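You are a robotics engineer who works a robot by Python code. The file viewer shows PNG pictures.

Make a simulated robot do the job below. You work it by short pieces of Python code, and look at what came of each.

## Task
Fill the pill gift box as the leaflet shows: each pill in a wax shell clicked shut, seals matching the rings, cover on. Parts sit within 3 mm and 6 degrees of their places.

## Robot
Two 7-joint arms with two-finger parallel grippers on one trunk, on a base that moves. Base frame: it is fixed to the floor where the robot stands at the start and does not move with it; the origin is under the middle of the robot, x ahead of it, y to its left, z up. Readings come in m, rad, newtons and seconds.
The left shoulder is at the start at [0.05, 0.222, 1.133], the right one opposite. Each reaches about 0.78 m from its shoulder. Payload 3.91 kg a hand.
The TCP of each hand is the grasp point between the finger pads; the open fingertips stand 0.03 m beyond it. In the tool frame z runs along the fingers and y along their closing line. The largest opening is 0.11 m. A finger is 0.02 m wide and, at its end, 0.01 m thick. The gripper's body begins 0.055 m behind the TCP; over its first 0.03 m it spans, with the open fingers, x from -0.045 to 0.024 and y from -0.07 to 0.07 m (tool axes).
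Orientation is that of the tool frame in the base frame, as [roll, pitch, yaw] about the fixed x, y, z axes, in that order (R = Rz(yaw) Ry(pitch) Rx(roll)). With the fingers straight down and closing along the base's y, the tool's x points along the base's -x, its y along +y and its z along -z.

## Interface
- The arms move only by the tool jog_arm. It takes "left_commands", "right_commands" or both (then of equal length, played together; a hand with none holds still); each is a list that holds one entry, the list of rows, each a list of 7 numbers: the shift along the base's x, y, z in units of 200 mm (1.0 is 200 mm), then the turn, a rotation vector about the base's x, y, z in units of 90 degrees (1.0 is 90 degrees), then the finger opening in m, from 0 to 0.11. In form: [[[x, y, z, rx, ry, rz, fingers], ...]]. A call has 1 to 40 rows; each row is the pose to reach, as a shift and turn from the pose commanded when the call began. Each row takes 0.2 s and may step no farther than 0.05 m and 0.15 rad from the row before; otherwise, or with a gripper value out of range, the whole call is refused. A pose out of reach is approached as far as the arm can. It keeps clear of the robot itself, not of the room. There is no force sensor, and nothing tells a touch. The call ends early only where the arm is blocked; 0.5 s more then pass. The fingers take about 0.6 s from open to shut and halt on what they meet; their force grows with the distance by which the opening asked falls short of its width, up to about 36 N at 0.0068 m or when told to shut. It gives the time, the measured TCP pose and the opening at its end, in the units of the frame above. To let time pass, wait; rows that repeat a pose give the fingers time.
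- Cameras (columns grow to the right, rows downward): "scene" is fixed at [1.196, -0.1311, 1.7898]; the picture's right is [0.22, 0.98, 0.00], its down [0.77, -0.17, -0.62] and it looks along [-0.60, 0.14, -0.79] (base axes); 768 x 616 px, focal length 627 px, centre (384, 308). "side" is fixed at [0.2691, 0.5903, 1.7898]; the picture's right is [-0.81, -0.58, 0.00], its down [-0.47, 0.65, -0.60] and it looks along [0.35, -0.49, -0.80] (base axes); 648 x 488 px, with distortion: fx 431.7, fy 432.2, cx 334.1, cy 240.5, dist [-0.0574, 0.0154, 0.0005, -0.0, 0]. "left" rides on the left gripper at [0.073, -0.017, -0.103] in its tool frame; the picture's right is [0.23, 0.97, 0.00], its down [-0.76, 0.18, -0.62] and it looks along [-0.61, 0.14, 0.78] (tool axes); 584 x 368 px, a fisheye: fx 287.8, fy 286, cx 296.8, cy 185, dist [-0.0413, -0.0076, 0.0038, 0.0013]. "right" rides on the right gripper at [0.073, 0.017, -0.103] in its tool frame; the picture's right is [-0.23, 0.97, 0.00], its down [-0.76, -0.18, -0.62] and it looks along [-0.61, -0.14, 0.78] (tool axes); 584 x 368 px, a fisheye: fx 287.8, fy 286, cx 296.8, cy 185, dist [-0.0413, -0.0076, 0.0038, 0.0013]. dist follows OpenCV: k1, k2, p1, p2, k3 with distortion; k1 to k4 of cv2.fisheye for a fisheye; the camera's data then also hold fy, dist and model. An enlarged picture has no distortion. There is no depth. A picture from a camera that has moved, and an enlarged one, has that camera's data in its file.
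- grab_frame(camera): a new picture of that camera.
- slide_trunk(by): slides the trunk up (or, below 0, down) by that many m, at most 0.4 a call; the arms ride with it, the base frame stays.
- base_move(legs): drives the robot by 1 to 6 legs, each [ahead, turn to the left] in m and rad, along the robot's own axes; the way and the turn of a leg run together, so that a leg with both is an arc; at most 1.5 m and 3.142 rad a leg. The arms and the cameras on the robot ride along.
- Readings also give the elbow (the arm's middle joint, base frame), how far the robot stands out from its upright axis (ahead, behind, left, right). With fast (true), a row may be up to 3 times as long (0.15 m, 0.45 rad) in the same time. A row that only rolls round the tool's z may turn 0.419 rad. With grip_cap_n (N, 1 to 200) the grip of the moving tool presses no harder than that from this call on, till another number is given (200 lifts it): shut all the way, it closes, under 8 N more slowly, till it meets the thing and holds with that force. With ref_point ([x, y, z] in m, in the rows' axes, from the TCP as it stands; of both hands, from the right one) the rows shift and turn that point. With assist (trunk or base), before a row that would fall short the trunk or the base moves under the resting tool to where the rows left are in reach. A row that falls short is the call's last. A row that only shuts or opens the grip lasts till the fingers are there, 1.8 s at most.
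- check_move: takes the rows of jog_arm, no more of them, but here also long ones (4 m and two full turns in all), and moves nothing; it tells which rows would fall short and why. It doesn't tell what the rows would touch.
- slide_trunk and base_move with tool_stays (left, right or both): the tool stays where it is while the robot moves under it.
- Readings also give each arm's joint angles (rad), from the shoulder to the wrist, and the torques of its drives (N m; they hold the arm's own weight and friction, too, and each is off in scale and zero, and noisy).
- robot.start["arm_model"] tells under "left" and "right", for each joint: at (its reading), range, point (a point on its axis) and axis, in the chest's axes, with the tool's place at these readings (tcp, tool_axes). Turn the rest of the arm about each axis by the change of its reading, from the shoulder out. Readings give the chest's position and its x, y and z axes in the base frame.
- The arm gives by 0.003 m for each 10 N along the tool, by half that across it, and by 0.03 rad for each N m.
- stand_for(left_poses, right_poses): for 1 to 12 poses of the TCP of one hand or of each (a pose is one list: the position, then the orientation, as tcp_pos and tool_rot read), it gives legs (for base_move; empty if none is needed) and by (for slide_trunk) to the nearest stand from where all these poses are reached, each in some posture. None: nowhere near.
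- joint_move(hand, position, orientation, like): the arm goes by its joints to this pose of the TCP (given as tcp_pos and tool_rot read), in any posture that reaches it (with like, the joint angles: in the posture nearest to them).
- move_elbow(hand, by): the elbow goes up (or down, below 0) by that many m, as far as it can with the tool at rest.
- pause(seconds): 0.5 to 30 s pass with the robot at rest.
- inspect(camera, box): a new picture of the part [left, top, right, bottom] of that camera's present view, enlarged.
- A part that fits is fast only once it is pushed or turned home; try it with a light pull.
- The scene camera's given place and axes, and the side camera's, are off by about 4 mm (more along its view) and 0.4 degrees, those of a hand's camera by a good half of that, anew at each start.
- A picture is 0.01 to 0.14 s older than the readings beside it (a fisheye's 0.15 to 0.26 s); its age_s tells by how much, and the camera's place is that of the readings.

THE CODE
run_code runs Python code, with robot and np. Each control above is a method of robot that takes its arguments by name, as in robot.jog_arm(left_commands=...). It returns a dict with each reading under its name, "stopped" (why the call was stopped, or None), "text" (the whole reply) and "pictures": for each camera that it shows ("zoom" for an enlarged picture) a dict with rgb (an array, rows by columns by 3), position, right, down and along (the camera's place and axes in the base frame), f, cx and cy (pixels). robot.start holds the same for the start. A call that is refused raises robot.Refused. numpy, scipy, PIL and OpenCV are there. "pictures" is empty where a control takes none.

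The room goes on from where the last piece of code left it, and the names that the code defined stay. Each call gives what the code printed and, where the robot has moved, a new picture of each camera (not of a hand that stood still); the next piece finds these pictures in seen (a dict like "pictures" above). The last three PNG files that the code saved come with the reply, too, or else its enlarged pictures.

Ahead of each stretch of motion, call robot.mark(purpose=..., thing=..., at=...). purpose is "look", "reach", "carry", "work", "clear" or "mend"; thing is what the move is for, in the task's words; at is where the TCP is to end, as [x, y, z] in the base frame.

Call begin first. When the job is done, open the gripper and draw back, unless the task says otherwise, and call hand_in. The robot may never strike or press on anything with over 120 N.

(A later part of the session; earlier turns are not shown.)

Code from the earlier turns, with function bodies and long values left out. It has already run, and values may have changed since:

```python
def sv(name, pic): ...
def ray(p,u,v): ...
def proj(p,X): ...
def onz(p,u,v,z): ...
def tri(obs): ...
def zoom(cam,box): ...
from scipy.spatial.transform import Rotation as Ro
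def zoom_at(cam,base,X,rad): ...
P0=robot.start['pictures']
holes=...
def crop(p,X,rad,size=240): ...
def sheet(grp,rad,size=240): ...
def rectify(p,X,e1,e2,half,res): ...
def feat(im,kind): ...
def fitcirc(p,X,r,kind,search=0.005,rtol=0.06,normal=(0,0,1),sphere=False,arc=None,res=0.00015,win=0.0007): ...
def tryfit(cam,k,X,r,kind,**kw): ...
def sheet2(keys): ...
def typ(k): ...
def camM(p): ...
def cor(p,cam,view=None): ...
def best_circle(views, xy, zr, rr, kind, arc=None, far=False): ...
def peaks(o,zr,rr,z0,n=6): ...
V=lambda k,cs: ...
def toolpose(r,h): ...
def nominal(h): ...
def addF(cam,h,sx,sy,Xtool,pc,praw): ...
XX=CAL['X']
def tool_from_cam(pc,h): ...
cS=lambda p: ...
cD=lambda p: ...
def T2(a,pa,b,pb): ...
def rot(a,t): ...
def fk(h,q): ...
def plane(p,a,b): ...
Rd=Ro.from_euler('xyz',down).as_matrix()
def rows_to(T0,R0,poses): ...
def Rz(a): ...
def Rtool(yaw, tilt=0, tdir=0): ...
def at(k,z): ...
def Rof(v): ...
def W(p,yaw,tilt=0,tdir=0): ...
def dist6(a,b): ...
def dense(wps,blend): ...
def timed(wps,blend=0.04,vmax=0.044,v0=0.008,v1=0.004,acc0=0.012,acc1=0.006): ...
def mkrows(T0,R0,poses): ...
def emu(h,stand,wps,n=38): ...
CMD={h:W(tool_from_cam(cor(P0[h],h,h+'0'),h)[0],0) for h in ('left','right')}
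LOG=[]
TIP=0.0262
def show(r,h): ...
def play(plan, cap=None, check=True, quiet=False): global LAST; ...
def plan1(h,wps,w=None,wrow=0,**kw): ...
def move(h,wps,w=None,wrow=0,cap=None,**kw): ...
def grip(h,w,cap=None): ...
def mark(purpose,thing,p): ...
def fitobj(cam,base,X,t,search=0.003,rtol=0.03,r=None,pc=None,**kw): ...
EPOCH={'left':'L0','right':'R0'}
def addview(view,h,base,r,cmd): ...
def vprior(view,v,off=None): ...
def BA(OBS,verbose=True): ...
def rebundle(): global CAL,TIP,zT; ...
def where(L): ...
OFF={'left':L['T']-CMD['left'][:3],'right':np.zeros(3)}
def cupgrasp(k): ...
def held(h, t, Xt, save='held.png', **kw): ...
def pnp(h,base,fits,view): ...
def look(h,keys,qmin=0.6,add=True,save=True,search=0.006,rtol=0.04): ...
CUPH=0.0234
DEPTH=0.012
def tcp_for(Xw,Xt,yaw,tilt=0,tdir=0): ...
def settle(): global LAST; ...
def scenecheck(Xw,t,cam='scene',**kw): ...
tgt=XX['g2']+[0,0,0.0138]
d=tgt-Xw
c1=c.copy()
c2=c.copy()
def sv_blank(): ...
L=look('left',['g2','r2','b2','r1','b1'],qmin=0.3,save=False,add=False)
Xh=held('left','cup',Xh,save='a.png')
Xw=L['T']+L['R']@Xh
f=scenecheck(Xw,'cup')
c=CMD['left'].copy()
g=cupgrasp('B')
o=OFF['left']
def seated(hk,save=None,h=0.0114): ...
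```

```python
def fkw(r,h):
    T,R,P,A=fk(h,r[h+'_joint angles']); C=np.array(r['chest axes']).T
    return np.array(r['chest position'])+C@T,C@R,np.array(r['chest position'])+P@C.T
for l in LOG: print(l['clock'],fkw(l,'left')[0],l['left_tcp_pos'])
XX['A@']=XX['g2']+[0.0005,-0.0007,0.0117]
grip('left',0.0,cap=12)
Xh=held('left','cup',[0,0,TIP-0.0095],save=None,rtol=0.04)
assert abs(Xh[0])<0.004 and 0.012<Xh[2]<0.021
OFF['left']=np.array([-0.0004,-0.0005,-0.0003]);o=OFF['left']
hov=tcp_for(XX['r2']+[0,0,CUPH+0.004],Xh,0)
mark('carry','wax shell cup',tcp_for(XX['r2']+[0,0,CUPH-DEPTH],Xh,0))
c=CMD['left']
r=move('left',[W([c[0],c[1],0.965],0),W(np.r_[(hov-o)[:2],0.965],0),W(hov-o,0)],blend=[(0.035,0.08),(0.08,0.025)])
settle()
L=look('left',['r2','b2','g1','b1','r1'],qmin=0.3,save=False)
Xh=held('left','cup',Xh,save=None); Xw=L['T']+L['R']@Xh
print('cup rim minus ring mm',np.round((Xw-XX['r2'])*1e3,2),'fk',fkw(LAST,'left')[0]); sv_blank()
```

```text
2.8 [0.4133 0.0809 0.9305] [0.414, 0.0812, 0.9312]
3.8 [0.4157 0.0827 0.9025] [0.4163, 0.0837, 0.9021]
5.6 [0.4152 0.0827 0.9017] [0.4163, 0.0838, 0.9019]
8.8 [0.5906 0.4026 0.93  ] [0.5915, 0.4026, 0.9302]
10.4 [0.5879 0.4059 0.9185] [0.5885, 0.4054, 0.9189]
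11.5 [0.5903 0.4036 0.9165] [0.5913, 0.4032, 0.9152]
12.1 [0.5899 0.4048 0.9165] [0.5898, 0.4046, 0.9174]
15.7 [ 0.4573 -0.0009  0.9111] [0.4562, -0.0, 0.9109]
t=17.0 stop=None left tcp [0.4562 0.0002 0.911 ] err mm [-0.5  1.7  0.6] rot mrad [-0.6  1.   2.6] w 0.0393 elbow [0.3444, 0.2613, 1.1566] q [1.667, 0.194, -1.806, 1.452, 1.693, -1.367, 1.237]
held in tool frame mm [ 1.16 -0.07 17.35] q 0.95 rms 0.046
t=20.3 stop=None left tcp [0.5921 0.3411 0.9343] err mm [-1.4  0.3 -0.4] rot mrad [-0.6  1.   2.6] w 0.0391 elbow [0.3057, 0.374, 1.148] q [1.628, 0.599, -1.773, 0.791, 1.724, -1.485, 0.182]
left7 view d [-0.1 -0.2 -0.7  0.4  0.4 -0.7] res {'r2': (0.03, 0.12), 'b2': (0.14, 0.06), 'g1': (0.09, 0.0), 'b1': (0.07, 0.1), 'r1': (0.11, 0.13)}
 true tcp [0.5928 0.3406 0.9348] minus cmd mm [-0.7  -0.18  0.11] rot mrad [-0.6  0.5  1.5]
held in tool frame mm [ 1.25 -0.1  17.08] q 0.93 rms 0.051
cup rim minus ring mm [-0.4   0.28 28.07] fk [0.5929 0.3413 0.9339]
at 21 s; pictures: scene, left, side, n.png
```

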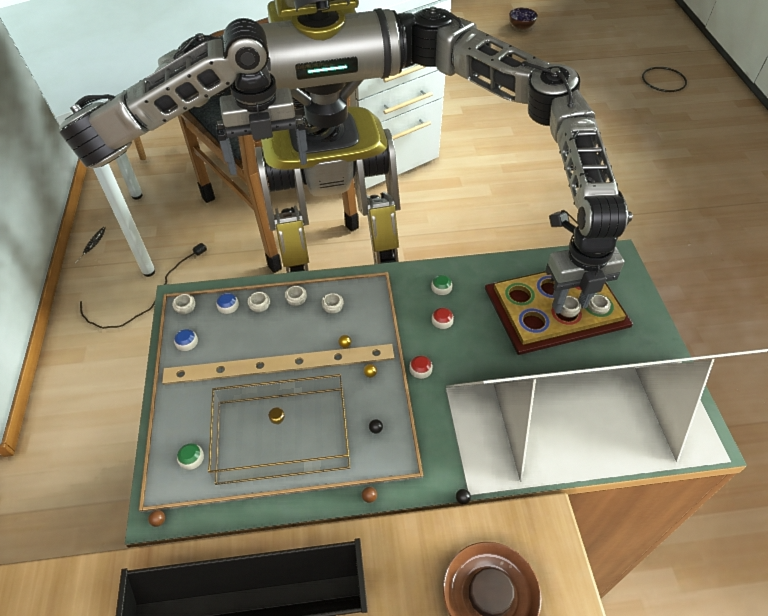

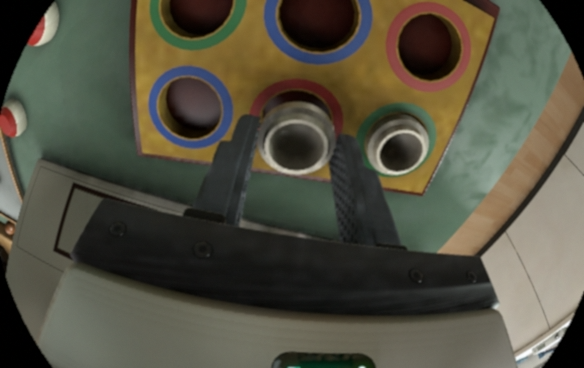

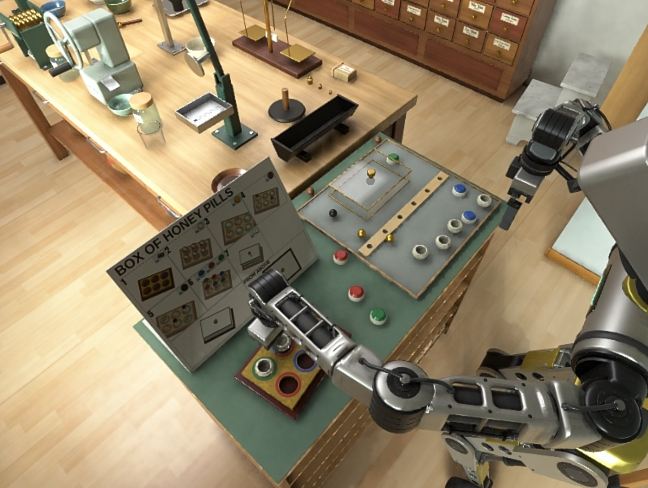

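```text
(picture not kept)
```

```python
def lower(h,d,gain=0.55,**kw):
    c=CMD[h].copy(); d=np.array([d[0]*gain,d[1]*gain,d[2]])
    c1=c.copy();c1[:3]+=[d[0],d[1],d[2]*0.4]; c2=c.copy(); c2[:3]+=d
    k=dict(v0=0.004,v1=0.002,acc0=0.004,acc1=0.002,blend=0.003);k.update(kw)
    return move(h,[c1,c2],**k)
lower('left',XX['r2']+[0,0,0.0124]-Xw)
c=CMD['left'].copy()
mark('clear','wax shell cup',c[:3]+[0,0,0.04])
grip('left',0.053)
OFF['left']=np.array([0.0,0.0008,0.0])
g=cupgrasp('C'); o=OFF['left']
mark('reach','wax shell cup',g)
move('left',[W([c[0],c[1],0.965],0),W([g[0]-o[0],g[1]-o[1],0.96],0),W(g-o,0)],blend=[(0.025,0.08),(0.08,0.025)])
XX['B@']=seated('r2','a.png')
```

```text
t=21.8 stop=None left tcp [0.5929 0.3404 0.9197] err mm [-0.8 -0.2  0.7] rot mrad [-0.6  1.   2.6] w 0.0391 elbow [0.3059, 0.3708, 1.1383] q [1.597, 0.593, -1.77, 0.782, 1.717, -1.459, 0.18]
t=22.4 stop=None left tcp [0.593  0.3404 0.9198] err mm [-0.7 -0.2  0.8] rot mrad [-0.6  1.   2.6] w 0.0531 elbow [0.3059, 0.3708, 1.1383] q [1.597, 0.593, -1.768, 0.782, 1.717, -1.457, 0.18]
t=26.0 stop=None left tcp [ 0.4661 -0.0695  0.9105] err mm [-3.7  1.2  0.2] rot mrad [-0.6  3.   2.6] w 0.0531 elbow [0.3455, 0.1889, 1.1509] q [1.653, -0.052, -1.806, 1.171, 1.744, -1.384, 1.199]
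scene 0.94 [-0.33  0.59  0.  ] side 0.92 [0.06 0.41 0.  ] | rim minus ring mm [-0.09  0.46 11.71]
at 26 s; pictures: scene, left, side, a.png
```

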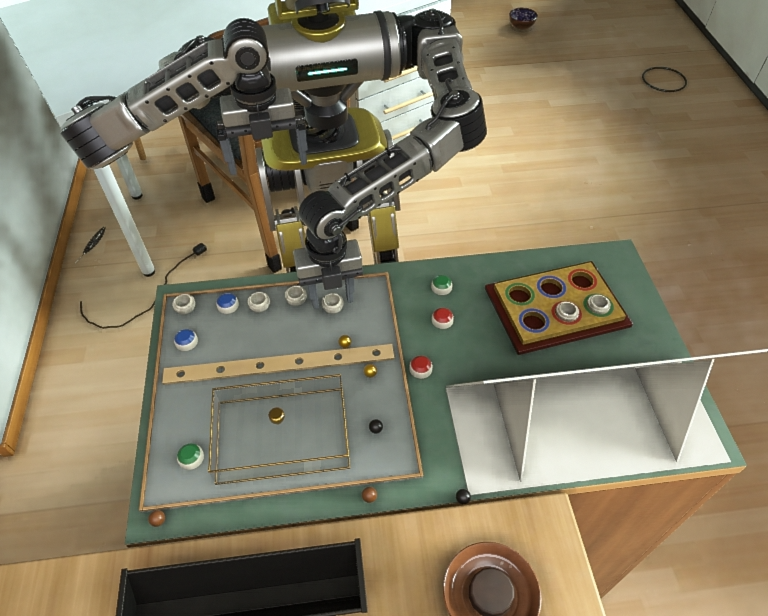

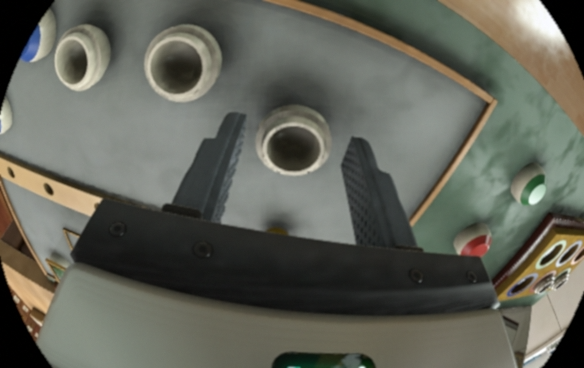

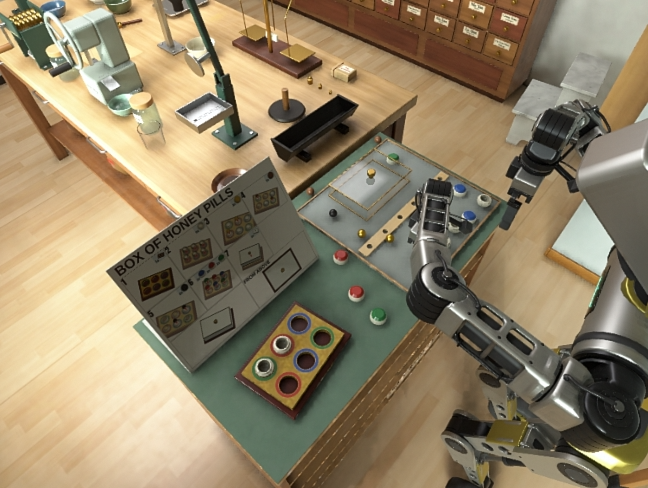

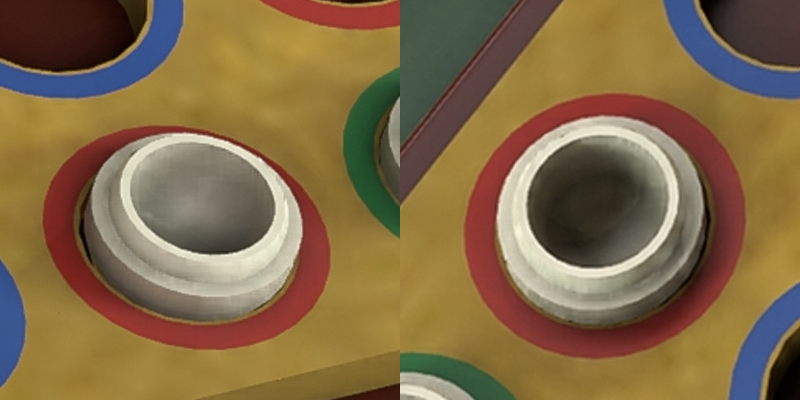

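```python
grip('left',0.0,cap=12)
Xh=held('left','cup',[0,0,TIP-0.0095],save=None,rtol=0.04)
assert abs(Xh[0])<0.004 and 0.012<Xh[2]<0.021
OFF['left']=np.array([-0.0006,-0.0003,0.0]);o=OFF['left']
hov=tcp_for(XX['r1']+[0,0,CUPH+0.004],Xh,0)
mark('carry','wax shell cup',tcp_for(XX['r1']+[0,0,CUPH-DEPTH],Xh,0))
c=CMD['left']
pl=plan1('left',[W([c[0],c[1],0.965],0),W(np.r_[(hov-o)[:2],0.965],0),W(hov-o,0)],blend=[(0.035,0.08),(0.08,0.025)])
g=cupgrasp('D')
pr=plan1('right',[W([g[0],g[1],0.98],-45),W(g+[0,0,0.022],-45)],w=0.053,wrow=1,blend=[(0.08,0.04)])
dl=7; pr=(np.vstack([[CMD['right']]*dl,pr[0]]),np.r_[[0.11]*dl,pr[1]])
print(len(pl[0]),len(pr[0]),[round(float(np.linalg.norm(a[:2]-b[:2])),2) for a,b in zip(pl[0],pr[0])])
r=play({'left':pl,'right':pr})
settle()
L=look('left',['r1','b1','g1','b2','r2'],qmin=0.3,save=False)
Xh=held('left','cup',Xh,save=None); Xw=L['T']+L['R']@Xh
print('cup rim minus ring mm',np.round((Xw-XX['r1'])*1e3,2),'fk',fkw(LAST,'left')[0])
LR=look('right',['D','E','B2','F','B1','gold1'])
```

```text
t=27.3 stop=None left tcp [ 0.4661 -0.0694  0.9104] err mm [-3.7  1.3  0.1] rot mrad [-0.6  3.   2.6] w 0.0394 elbow [0.3455, 0.1889, 1.1509] q [1.653, -0.052, -1.806, 1.171, 1.744, -1.384, 1.199]
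held in tool frame mm [-2.54 -0.02 17.86] q 0.98 rms 0.053
17 19 [0.17, 0.18, 0.19, 0.22, 0.25, 0.29, 0.33, 0.36, 0.39, 0.43, 0.46, 0.48, 0.51, 0.53, 0.54, 0.54, 0.54]
t=31.6 stop=None left tcp [0.5233 0.4016 0.937 ] err mm [0.4 0.5 2.1] rot mrad [-0.6  3.   2.6] w 0.0394 elbow [0.241, 0.4481, 1.152] q [1.709, 0.937, -1.831, 1.197, 1.702, -1.466, 0.244]
t=31.6 stop=None right tcp [ 0.4354 -0.1324  0.9315] err mm [-1.1  1.5 -0.9] rot mrad [-2.5 -1.7  0.8] w 0.0529 elbow [0.2982, -0.3882, 1.1301] q [1.571, 0.649, -1.609, 1.798, -1.583, 1.534, -1.21]
left8 view d [ 0.  -1.   1.6  0.7 -0.6 -0.2] res {'r1': (0.03, 0.16), 'b1': (0.03, 0.09), 'g1': (0.07, -0.05), 'b2': (0.08, 0.05), 'r2': (0.13, 0.03)}
 true tcp [0.5234 0.4004 0.9366] minus cmd mm [ 0.52 -0.72  1.71] rot mrad [0.  0.4 2.2]
held in tool frame mm [-2.44 -0.04 17.61] q 0.96 rms 0.062
cup rim minus ring mm [ 1.01 -0.44 29.36] fk [0.5232 0.401  0.9381]
E weak 0.49
B2 weak 0.32
F weak 0.22
B1 weak 0.41
right9 view d [0.9 0.1 0.9 1.2 0.5 0.1] res {'D': (0.02, 0.07), 'gold1': (0.0, 0.19)}
 true tcp [ 0.4361 -0.1325  0.9311] minus cmd mm [-0.42  1.37 -1.31] rot mrad [-3.9 -1.1  1.4]
at 32 s; pictures: scene, right, left, side, fit.png
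```

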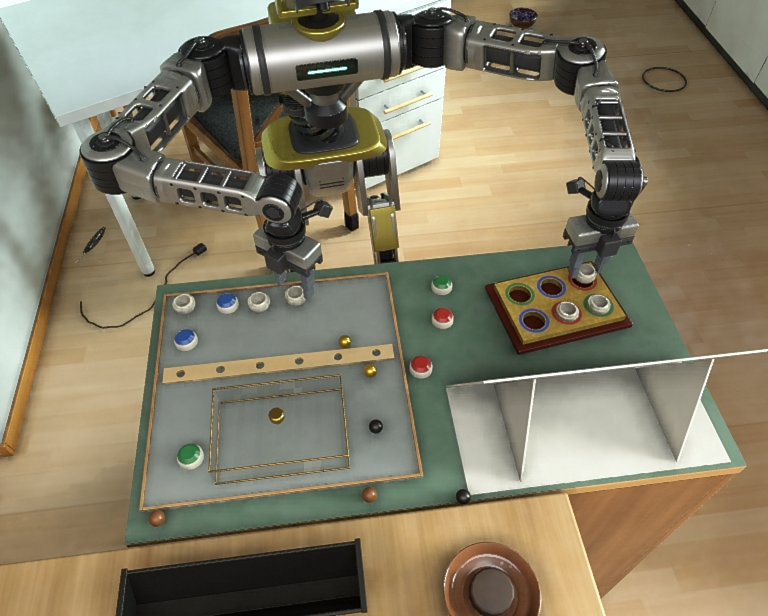

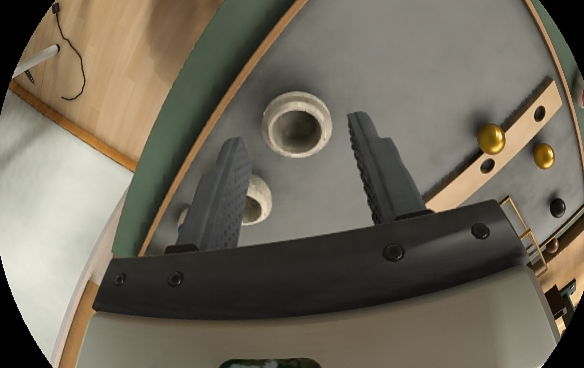

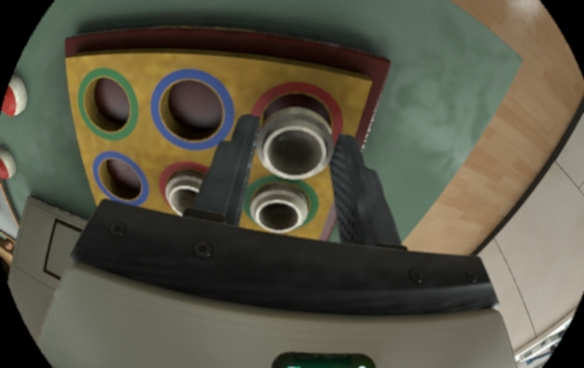

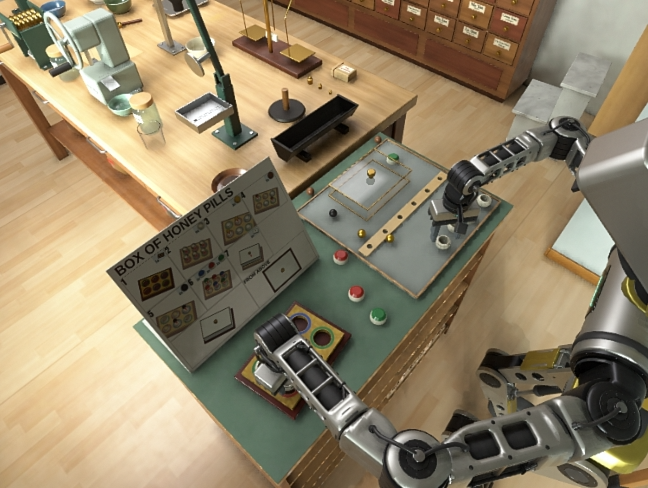

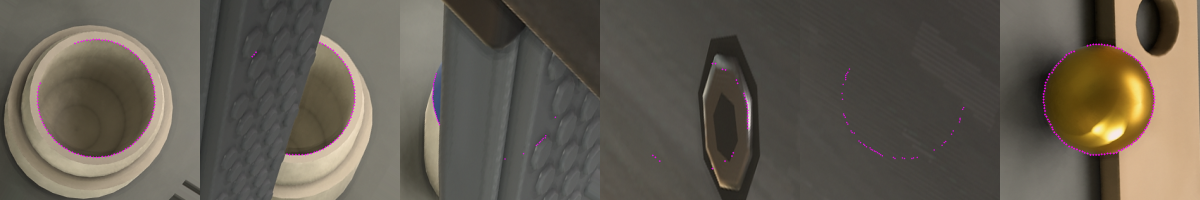

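```python
def lowplan(h,d,gain=0.55,**kw):
    c=CMD[h].copy(); d=np.array([d[0]*gain,d[1]*gain,d[2]])
    c1=c.copy();c1[:3]+=[d[0],d[1],d[2]*0.4]; c2=c.copy(); c2[:3]+=d
    k=dict(v0=0.004,v1=0.002,acc0=0.004,acc1=0.002,blend=0.003);k.update(kw)
    return plan1(h,[c1,c2],**k)
play({'left':lowplan('left',XX['r1']+[0,0,0.0122]-Xw),'right':lowplan('right',cupgrasp('D')-LR['T'])})
mark('reach','wax shell cup',cupgrasp('D'))
play({'left':(CMD['left'][None].copy(),[0.053]),'right':(CMD['right'][None].copy(),[0.0])},cap=12,check=False)
Xr=held('right','cup',[0,0,TIP-0.0095],save='b.png',rtol=0.04)
assert 0.037<LAST['right_width']<0.042
c=CMD['left'].copy(); cr=CMD['right'].copy()
mark('clear','wax shell cup',[0.29,0.33,1.0])
play({'left':plan1('left',[W([c[0],c[1],0.98],0),W([0.29,0.33,1.0],0)],blend=[(0.04,0.08)],v1=0.008,acc1=0.012),'right':plan1('right',[cr+[0,0,0.035,0,0,0]],acc0=0.003,acc1=0.003)})
XX['C@']=seated('r1','a.png')
zk=zoom('side',[420,340,600,475]); sv('c.png',zk)
```

```text
t=33.1 stop=None left tcp [0.5214 0.4015 0.9198] err mm [-1.   0.2  2.1] rot mrad [-0.6 -1.   2.6] w 0.0394 elbow [0.2387, 0.4478, 1.144] q [1.674, 0.946, -1.831, 1.21, 1.689, -1.428, 0.25]
t=33.1 stop=None right tcp [ 0.435  -0.1351  0.9116] err mm [-1.7 -0.5 -0.1] rot mrad [-3.2 -1.   1.8] w 0.0529 elbow [0.2973, -0.3873, 1.1249] q [1.536, 0.653, -1.628, 1.796, -1.62, 1.503, -1.213]
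t=34.7 stop=None left tcp [0.5218 0.4022 0.9175] err mm [-0.6  0.9 -0.2] rot mrad [-0.6 -1.   2.6] w 0.0536 elbow [0.2387, 0.4478, 1.144] q [1.672, 0.946, -1.831, 1.21, 1.689, -1.426, 0.25]
t=34.7 stop=None right tcp [ 0.4351 -0.1351  0.9115] err mm [-1.6 -0.5 -0.2] rot mrad [-3.2 -1.   1.8] w 0.0391 elbow [0.2973, -0.3873, 1.1249] q [1.536, 0.654, -1.628, 1.796, -1.62, 1.503, -1.213]
held in tool frame mm [ 0.59  0.08 17.51] q 0.89 rms 0.078
t=37.0 stop=None left tcp [0.2882 0.3296 1.0009] err mm [-1.8 -0.4  0.9] rot mrad [ 1.6 -2.   2.6] w 0.0536 elbow [0.0765, 0.5165, 1.142] q [1.939, 1.55, -1.712, 2.339, 1.733, -1.728, 0.803]
t=37.0 stop=None right tcp [ 0.4381 -0.1361  0.9472] err mm [ 1.4 -1.5  0.5] rot mrad [-3.2 -1.   1.8] w 0.0388 elbow [0.2988, -0.3898, 1.1422] q [1.599, 0.656, -1.597, 1.798, -1.555, 1.559, -1.216]
scene 0.94 [-1.7   0.31  0.  ] side 1.0 [-1.15 -0.04  0.  ] | rim minus ring mm [-1.31  0.05 11.89]
at 37 s; pictures: scene, right, left, side, b.png, a.png, c.png
```

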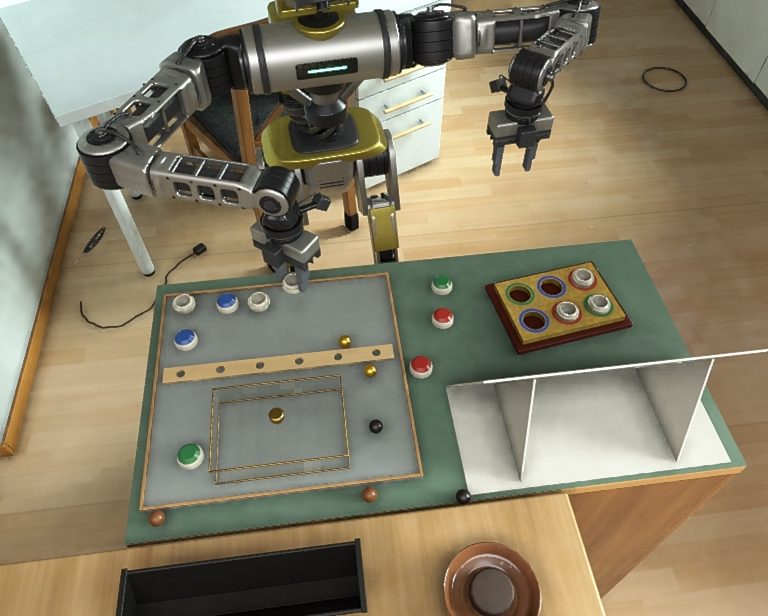

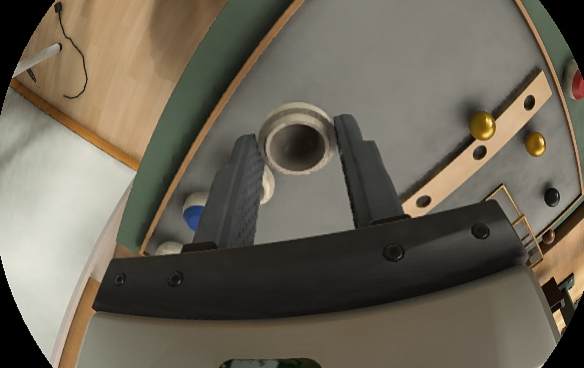

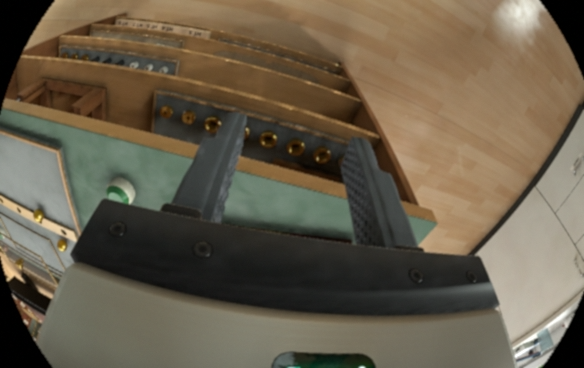

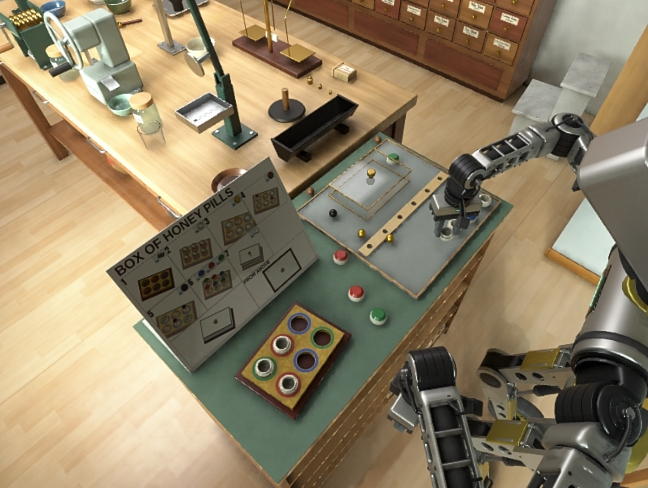

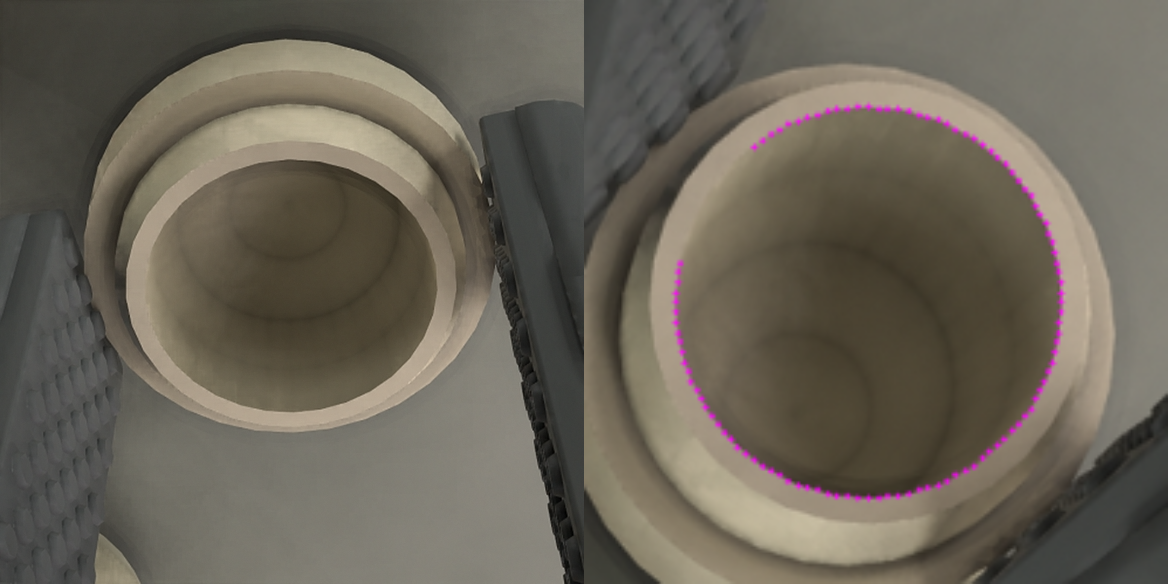

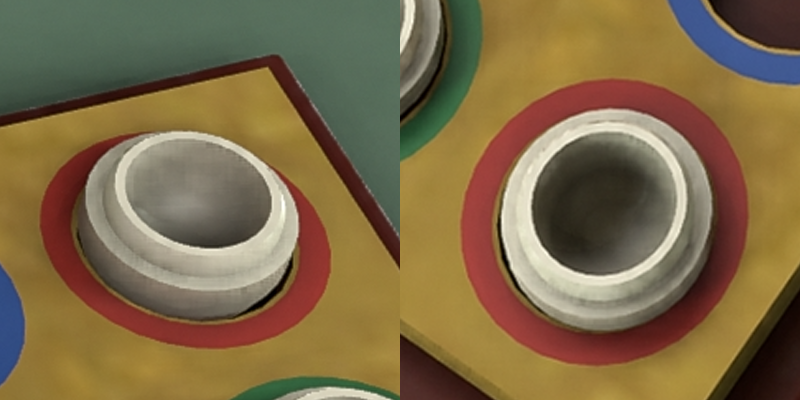

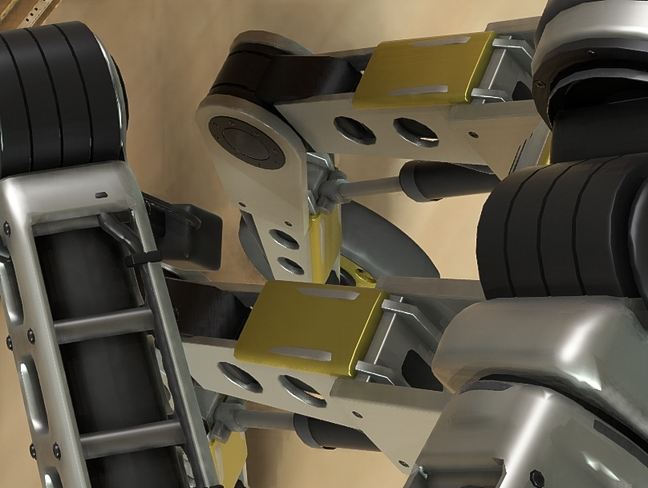

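```python
mark('carry','wax shell cup',at('b2',0.919))
r=robot.slide_trunk(by=0.08); LAST=r; print(r['text'])
zk2=zoom('side',[420,340,600,475]); sv('c.png',zk2)
zl2=zoom('left',[130,0,460,110]); sv('b.png',zl2)
for k in ('g1','b2','b1'): scenecheck(XX[k],'ring')
```

```text
clock: 38.5
left_tcp_pos: [0.289, 0.3289, 1.0785]
left_tool_rot: [3.14, 0.001, -3.14]
left_width: 0.0536
left_joint angles: [1.955, 1.546, -1.724, 2.334, 1.738, -1.73, 0.803]
left_joint torques: [6.33, -3.67, 4.86, -0.77, 0.01, 0.0, 0.0]
left_elbow: [0.0753, 0.5177, 1.2193]
right_tcp_pos: [0.4364, -0.1352, 1.0264]
right_tool_rot: [-3.14, 0.003, 2.358]
right_width: 0.0388
right_joint angles: [1.606, 0.656, -1.604, 1.798, -1.55, 1.557, -1.216]
right_joint torques: [13.78, 0.36, 6.36, -1.5, -0.19, 0.16, -0.12]
right_elbow: [0.2975, -0.3873, 1.2212]
trunk travel left (down, up): [-0.455, 0.027]
robot x, y, heading: [0.0007, 0.0012, -0.0]
stands out: [0.493, 0.293, 0.582, 0.447]
chest position: [0.0004, -0.0004, 1.2133]
chest axes: [[1.0, 0.0, -0.0002], [0.0, 1.0, 0.0], [0.0002, 0.0, 1.0]]
scene q 1.0 minus expected mm [-0.08 -0.08  0.  ]
scene q 1.0 minus expected mm [-0.04 -0.09  0.  ]
scene q 1.0 minus expected mm [-0.09 -0.1   0.  ]
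at 38 s; pictures: scene, right, left, side, c.png, b.png
```

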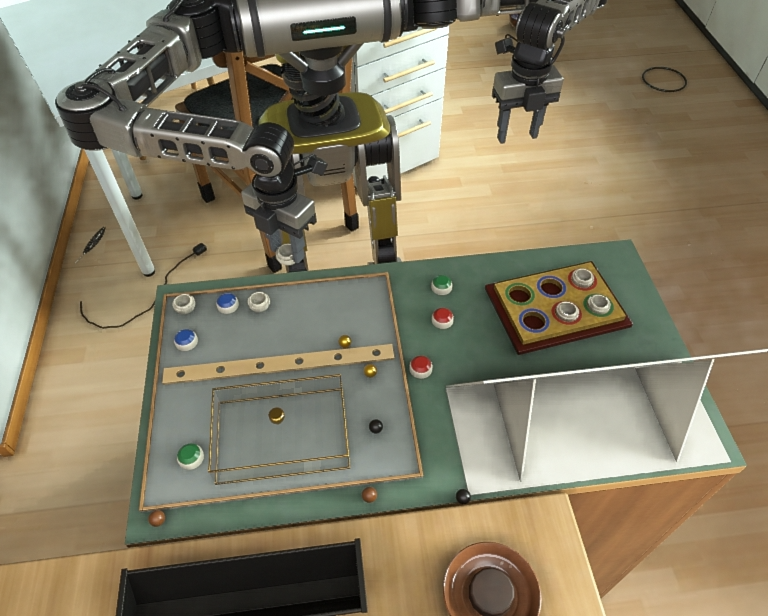

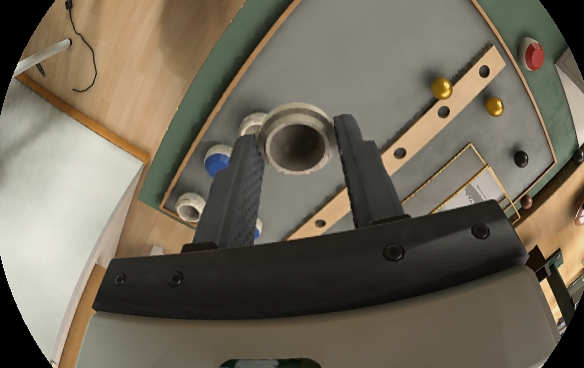

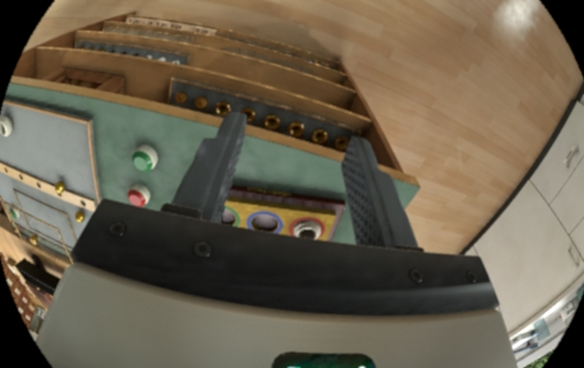

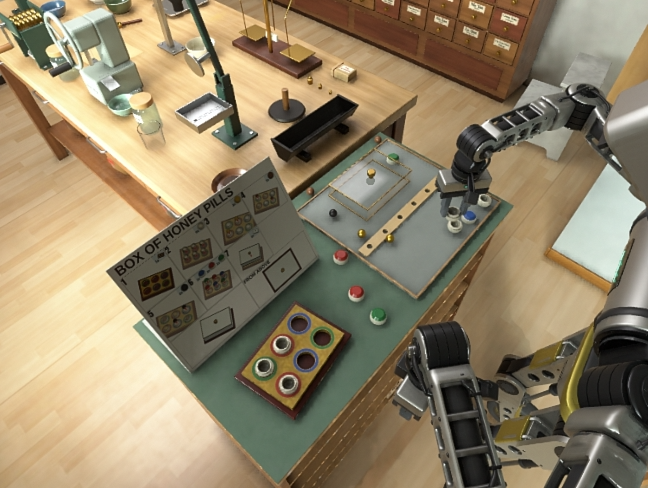

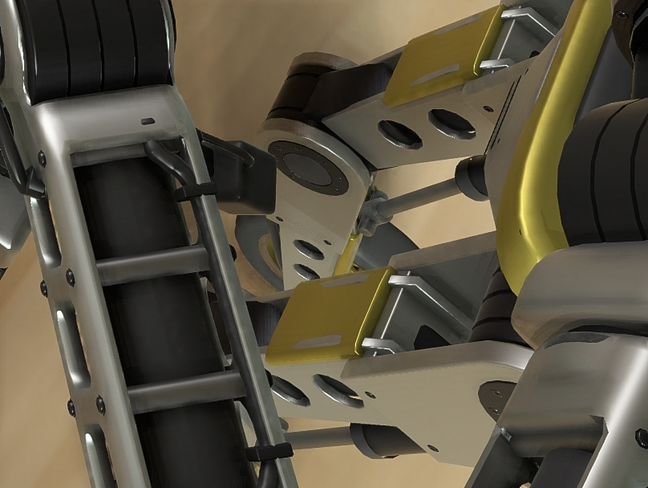

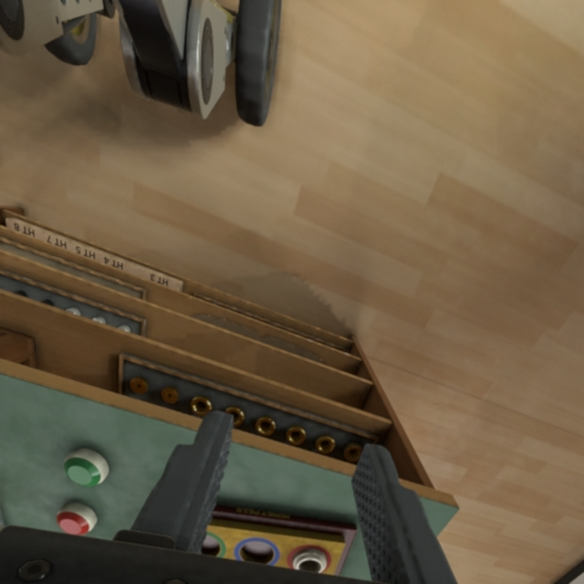

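```python
def ony(p,u,v,y):
    o,d=ray(p,u,v); return o+d*(y-o[1])/d[1]
print(ony(cor(zk,'side'),247,140,-0.09),ony(cor(zk2,'side'),306,167,-0.09),ony(cor(zk,'side'),197,115,-0.09),ony(cor(zk2,'side'),260,140,-0.09))
print('knee front',ony(cor(zl2,'left'),203,118,0.155),'wheel front',onz(cor(zl2,'left'),252,126,0.13))
for th,bx,by in [(0.40,0.15,0.13)]:
    for n,pt in {'knee':[0.15,-0.16,0],'wheel':[0.14,-0.2,0],'shoulder':[0.05,-0.222,0]}.items():
        q=np.array([bx,by,0])+Rz(th)@pt; print(n,q,'gap to top edge',0.367+0.095*q[1]-q[0])
    ch=np.arctan2(by,bx); be=2*(ch-th); al=th+be; Lg=np.hypot(bx,by)*(be/2)/np.sin(be/2); print(al,Lg,-be)
    for s in np.linspace(0,1,5):
        a=al-be*s; ln=Lg*s*(np.sinc(be*s/2/np.pi)); b=ln*np.array([np.cos(al-be*s/2),np.sin(al-be*s/2),0])
        print(s,'right hand',(b+Rz(a)@[0.436,-0.135,0])[:2],'left hand',(b+Rz(a)@[0.289,0.329,0])[:2])
```

```text
[ 0.137  -0.09    0.4263] [ 0.0851 -0.09    0.4431] [ 0.1841 -0.09    0.4153] [ 0.1287 -0.09    0.4405]
knee front [0.1318 0.155  0.4508] wheel front [0.0834 0.1852 0.13  ]
knee [0.3505 0.041  0.    ] gap to top edge 0.020433000399237622
wheel [0.3568 0.0003 0.    ] gap to top edge 0.010196897444516184
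shoulder [ 0.2825 -0.055   0.    ] gap to top edge 0.07927063906978055
1.0281813972243161 0.20179596626249793 -0.628181397224316
0.0 right hand [0.3407 0.3037] left hand [-0.1325  0.4174]
0.25 right hand [0.4134 0.2876] left hand [-0.0363  0.4739]
0.5 right hand [0.4826 0.2604] left hand [0.0676 0.5148]
0.75 right hand [0.5467 0.2227] left hand [0.1766 0.5388]
1.0 right hand [0.6042 0.1754] left hand [0.2881 0.5456]
at 38 s; pictures: none, as the robot has not moved
```

```python
th,bx,by=0.39,0.152,0.131
ch=np.arctan2(by,bx); be=2*(ch-th); al=th+be; Lg=np.hypot(bx,by)*(be/2)/np.sin(be/2)
r=robot.base_move(legs=[[0.0,float(al)],[float(Lg),float(-be)]]); LAST=r; print(r['text'])
```

```text
clock: 47.1
left_tcp_pos: [0.1595, 0.5361, 1.0811]
left_tool_rot: [3.142, 0.001, -2.561]
left_width: 0.0536
left_joint angles: [1.955, 1.546, -1.721, 2.334, 1.74, -1.733, 0.801]
left_joint torques: [5.99, -3.35, 4.57, -0.47, -0.05, 0.03, -0.04]
left_elbow: [-0.1185, 0.5772, 1.2204]
right_tcp_pos: [0.5382, 0.2275, 1.0269]
right_tool_rot: [-3.138, 0.002, 2.936]
right_width: 0.0388
right_joint angles: [1.606, 0.658, -1.6, 1.798, -1.546, 1.559, -1.216]
right_joint torques: [13.23, 0.71, 5.99, -1.3, -0.24, 0.08, -0.1]
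right_elbow: [0.561, -0.059, 1.2196]
trunk travel left (down, up): [-0.455, 0.027]
robot x, y, heading: [0.0972, 0.1054, 0.579]
stands out: [0.493, 0.293, 0.582, 0.448]
chest position: [0.0997, 0.1023, 1.2128]
chest axes: [[0.8371, 0.5471, 0.0], [-0.5471, 0.8371, 0.0], [0.0, 0.0, 1.0]]
stopped in leg 2: the robot was blocked (the scanner: something stands in the base's way); the commanded pose is now the measured one
at 47 s; pictures: scene, right, left, side
```

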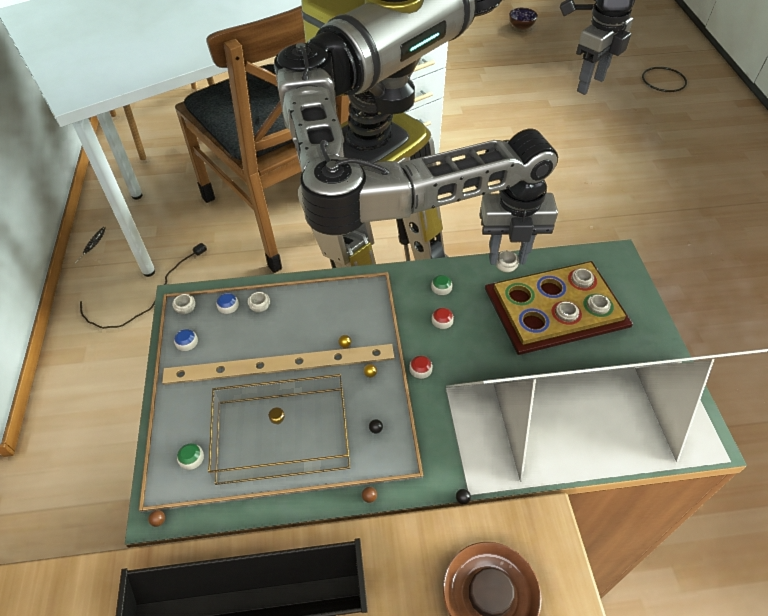

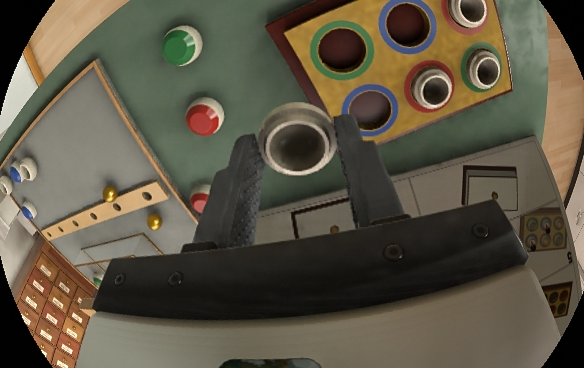

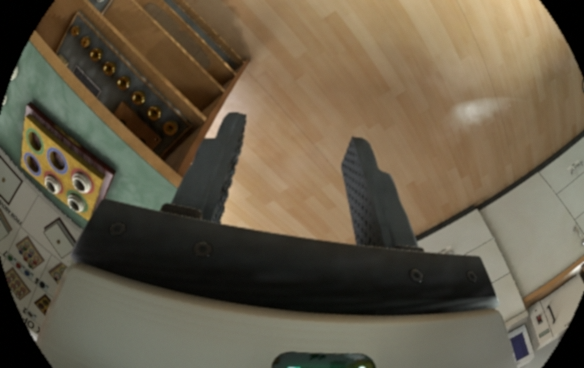

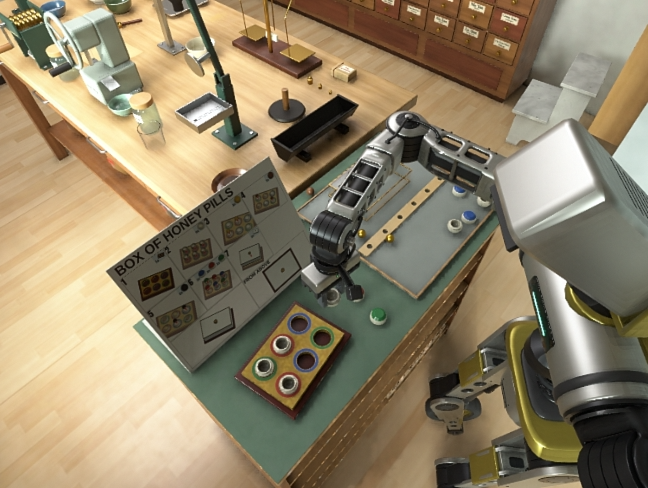

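```python
def v_from(T,R,yaw_near=0):
    z=R[:,2]; ax=np.cross([0,0,-1.],z); s=np.linalg.norm(ax); rv=ax/max(s,1e-9)*np.arctan2(s,-z[2])
    Rr=Ro.from_rotvec(-rv).as_matrix()@R@Rd.T; yaw=np.degrees(np.arctan2(Rr[1,0],Rr[0,0])); yaw+=360*round((yaw_near-yaw)/360)
    return np.r_[T,yaw,-np.degrees(rv[1]),np.degrees(rv[0])]
settle()
for h in ('left','right'):
    CMD[h]=v_from(*toolpose(LAST,h)); EPOCH[h]=h[0].upper()+'1'; print(h,CMD[h],fkw(LAST,h)[0])
LR=look('right',['g1','b1','b2','r2','g2','G1','R1','gold1','gold2'],qmin=0.5)
rebundle(); where(LR)
for k in ('g1','g2','gold1','R1'):
    print(k,end=' ');scenecheck(XX[k],typ(k))
```

```text
left [ 0.1595  0.5361  1.0811 33.2655  0.0607  0.0119] [0.1605 0.5356 1.0799]
right [  0.5382   0.2275   1.0269 -11.7798   0.0702  -0.2249] [0.539  0.2274 1.0274]
right10 view d [-0.5  0.9 -0.1 -0.5 -0.9 -1.5] res {'g1': (0.02, 0.04), 'b1': (0.09, 0.15), 'b2': (0.02, 0.13), 'r2': (0.06, 0.12), 'g2': (0.03, -0.04), 'G1': (0.08, 0.11), 'R1': (0.07, 0.13), 'gold1': (0.05, 0.15), 'gold2': (0.04, 0.12)}
 true tcp [0.5384 0.2281 1.0275] minus cmd mm [0.18 0.6  0.59] rot mrad [ 1.1 -0.1 -0.4]
rms mm 0.045 worst [('left8', 'r2', 0.11), ('left7', 'b2', 0.11), ('side0', 'E', 0.1), ('left7', 'r1', 0.1)]
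finger [0.0096 0.0557 0.0265] [0.0001 0.0001 0.001 ] off {'L0': array([-0.0003, -0.0004,  0.0003]), 'R0': array([-0.0005,  0.0007, -0.0006]), 'R1': array([0.    , 0.0007, 0.0006])}
scene [-1.8 -2.6 -3.8 -3.9 -2.6  4.5] [1.  1.3 1.3 1.  0.8 0.7]
side [-0.2 -2.3 -5.9  4.3 -0.8 -2.9] [1.  0.9 1.2 0.6 0.9 0.8]
left [ 0.3  0.5  0.6 -1.5 -0.8 -0.1] [0.2 0.7 0.8 1.  0.9 0.8]
right [-0.5  0.4  2.2 -0.7  0.5  3.2] [0.2 0.7 0.8 1.1 0.9 0.8]
A [0.4152 0.081  0.8874] [0.3 0.3 1.1]
g2 [0.5885 0.4041 0.8896] [0.4 0.4 1.1]
br2 [ 0.804  -0.3923  0.8754] [0.6 0.7 1.1]
{'cup': 0.01364, 'cap': 0.01767, 'pill': 0.01141, 'ring': 0.02719}
zT 0.863955768903038
 true tcp [0.5382 0.2282 1.0275] minus cmd mm [0.03 0.7  0.62] rot mrad [ 1.2 -0.1 -0.4]
g1 scene q 1.0 minus expected mm [-0.12 -0.09  0.  ]
g2 scene q 1.0 minus expected mm [-0.04 -0.04  0.  ]
gold1 scene q 1.0 minus expected mm [-0.09 -0.05  0.  ]
R1 scene q 0.94 minus expected mm [-0.07 -0.1   0.  ]
at 48 s; pictures: scene, side, fit.png
```

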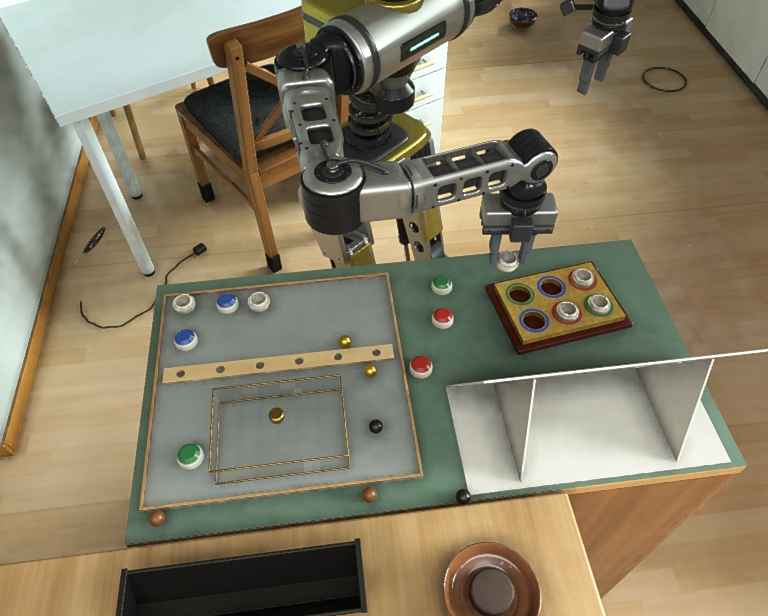

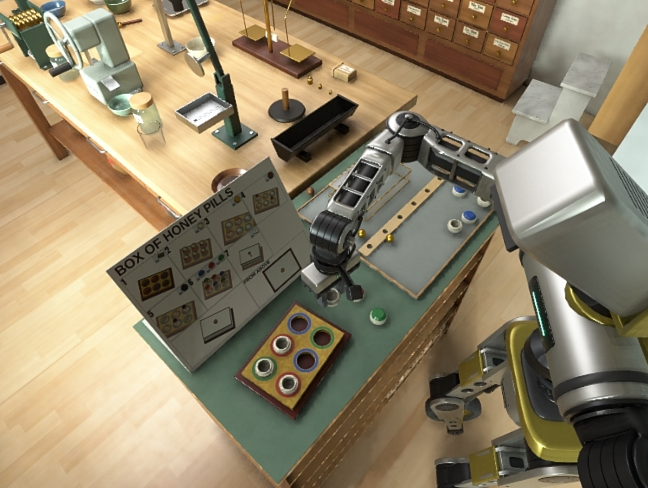

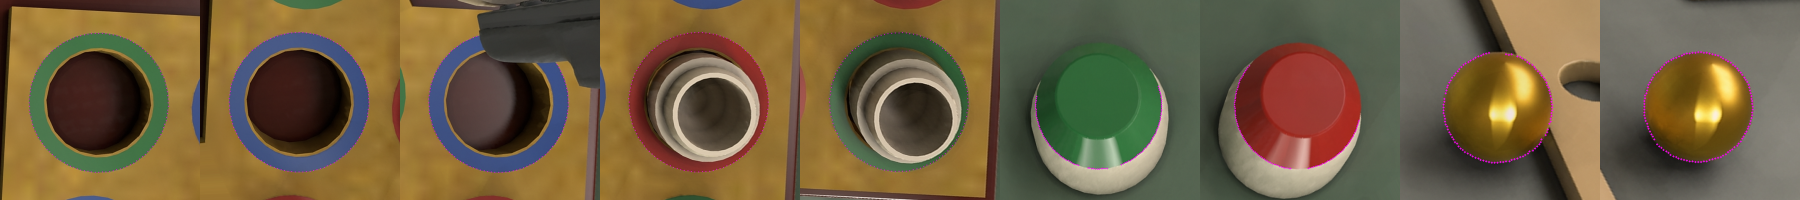

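```python
def test(h,wps,n=38):
    P=dense([CMD[h]]+list(wps),0.04); P=P[np.linspace(0,len(P)-1,n+1).astype(int)][1:]
    return robot.check_move(**{h+'_commands':[mkrows(CMD[h][:3],Rof(CMD[h]),[(v[:3],Rof(v),0.05) for v in P])]})['text']
for k,hk,o,ob in [('E','b1',(-70,0,0),(-45,0,0)),('F','g1',(-95,0,0),(-45,0,0)),('B2','b2',(-95,0,0),(-45,0,0)),('B1','b1',(-95,0,0),(-45,0,0)),('G1','g2',(-45,0,0),(-45,0,0)),('G2','g1',(-95,0,0),(-45,0,0)),('R1','r1',(-45,0,0),(-45,0,0)),('gold1','r1',(-95,0,0),(-95,0,0)),('br2','g2',(-185,30,-5),(-130,0,0)),('br1','g1',(-185,20,-5),(-130,0,0)),('blk2','b1',(-185,19,35),(-130,0,0))]:
    mid=[W([0.58,0.05,0.97],-80),W([0.56,-0.18,0.97],o[0]*0.5-47)] if XX[k][1]<-0.15 else [W([0.58,0.05,0.97],-80)]
    G=W(XX[k]+[0,0,0.015],*o)
    if typ(k)=='pill': G[:3]=XX[k]-0.021*Rof(G)[:,2]
    U=G+[0,0,0.05,0,0,0]
    print(k,test('right',[W(at('b1',0.96),-45)]+mid+[U,G,U]+mid[::-1]+[W(at(hk,0.96),*ob),W(at(hk,0.92),*ob)])[:260])
sv_blank()
```

```text
E every row is in reach
F every row is in reach
B2 every row is in reach
B1 every row is in reach
G1 every row is in reach
G2 every row is in reach
R1 every row is in reach
gold1 every row is in reach
br2 every row is in reach
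br1 every row is in reach
blk2 every row is in reach
at 48 s; pictures: scene, side, n.png
```

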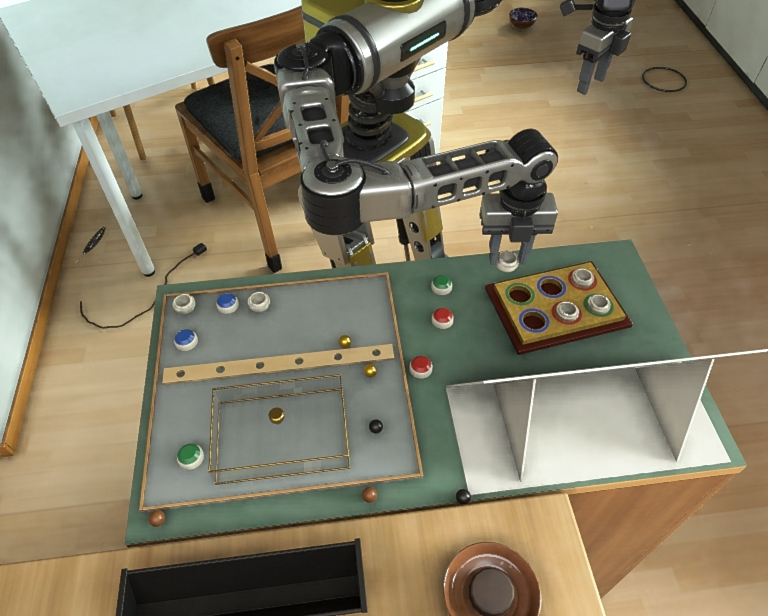

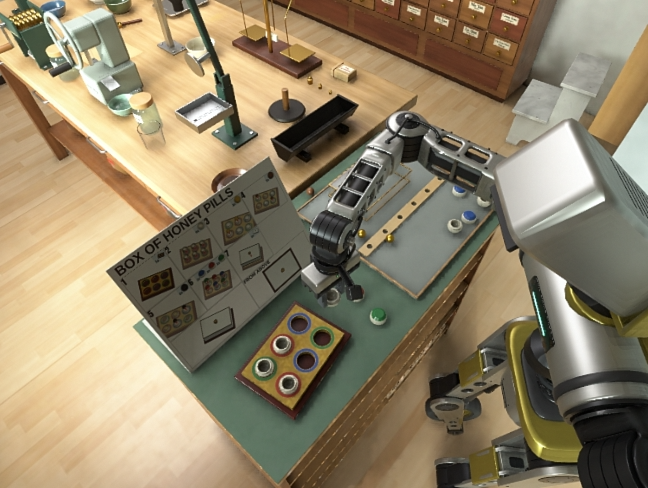

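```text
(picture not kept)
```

```python
Xr=held('right','cup',Xr,save=None)
OFF['right']=np.array([0.0,0.0004,0.0003])
YB=-42
def carry_cup(hk,mid=(),first=True):
    global Xr,Xw,LR
    o=OFF['right']; hov=tcp_for(XX[hk]+[0,0,CUPH+0.004],Xr,YB)
    mark('carry','wax shell cup',tcp_for(XX[hk]+[0,0,CUPH-DEPTH],Xr,YB))
    c=CMD['right']; wp=([W([c[0],c[1],0.968],c[3])] if first else [])+list(mid)+[W(np.r_[(hov-o)[:2],0.968],YB),W(hov-o,YB)]
    move('right',wp,blend=([(0.035,0.08)] if first else [])+[0.12]*len(mid)+[(0.08,0.025)])
    settle()
    near=sorted(holes,key=lambda k:np.linalg.norm(XX[k]-XX[hk]))
    LR=look('right',near,qmin=0.35,save=True)
    Xr=held('right','cup',Xr,save=None); Xw=LR['T']+LR['R']@Xr
    print('cup rim minus ring mm',np.round((Xw-XX[hk])*1e3,2))
carry_cup('b1',first=False)
```

```text
held in tool frame mm [ 0.42  0.07 17.86] q 1.0 rms 0.072
t=49.7 stop=None right tcp [0.5282 0.3376 0.9351] err mm [-0.   1.2  0.5] rot mrad [ 1.9 -0.3  0.4] w 0.0388 elbow [0.5374, 0.0511, 1.173] q [1.438, 0.271, -1.669, 1.351, -1.669, 1.412, -0.735]
right11 view d [-1.2 -0.1  0.7 -0.3 -1.   0.2] res {'b1': (0.08, 0.09), 'r1': (0.06, 0.1), 'r2': (0.04, 0.1), 'g1': (0.07, 0.02), 'g2': (0.04, -0.06), 'b2': (0.07, 0.05)}
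 true tcp [0.5285 0.337  0.9357] minus cmd mm [0.31 0.61 1.06] rot mrad [ 1.8 -1.9  1. ]
held in tool frame mm [ 0.42  0.1  17.81] q 0.98 rms 0.067
cup rim minus ring mm [ 0.36  0.27 28.22]
at 50 s; pictures: scene, right, side, fit.png
```

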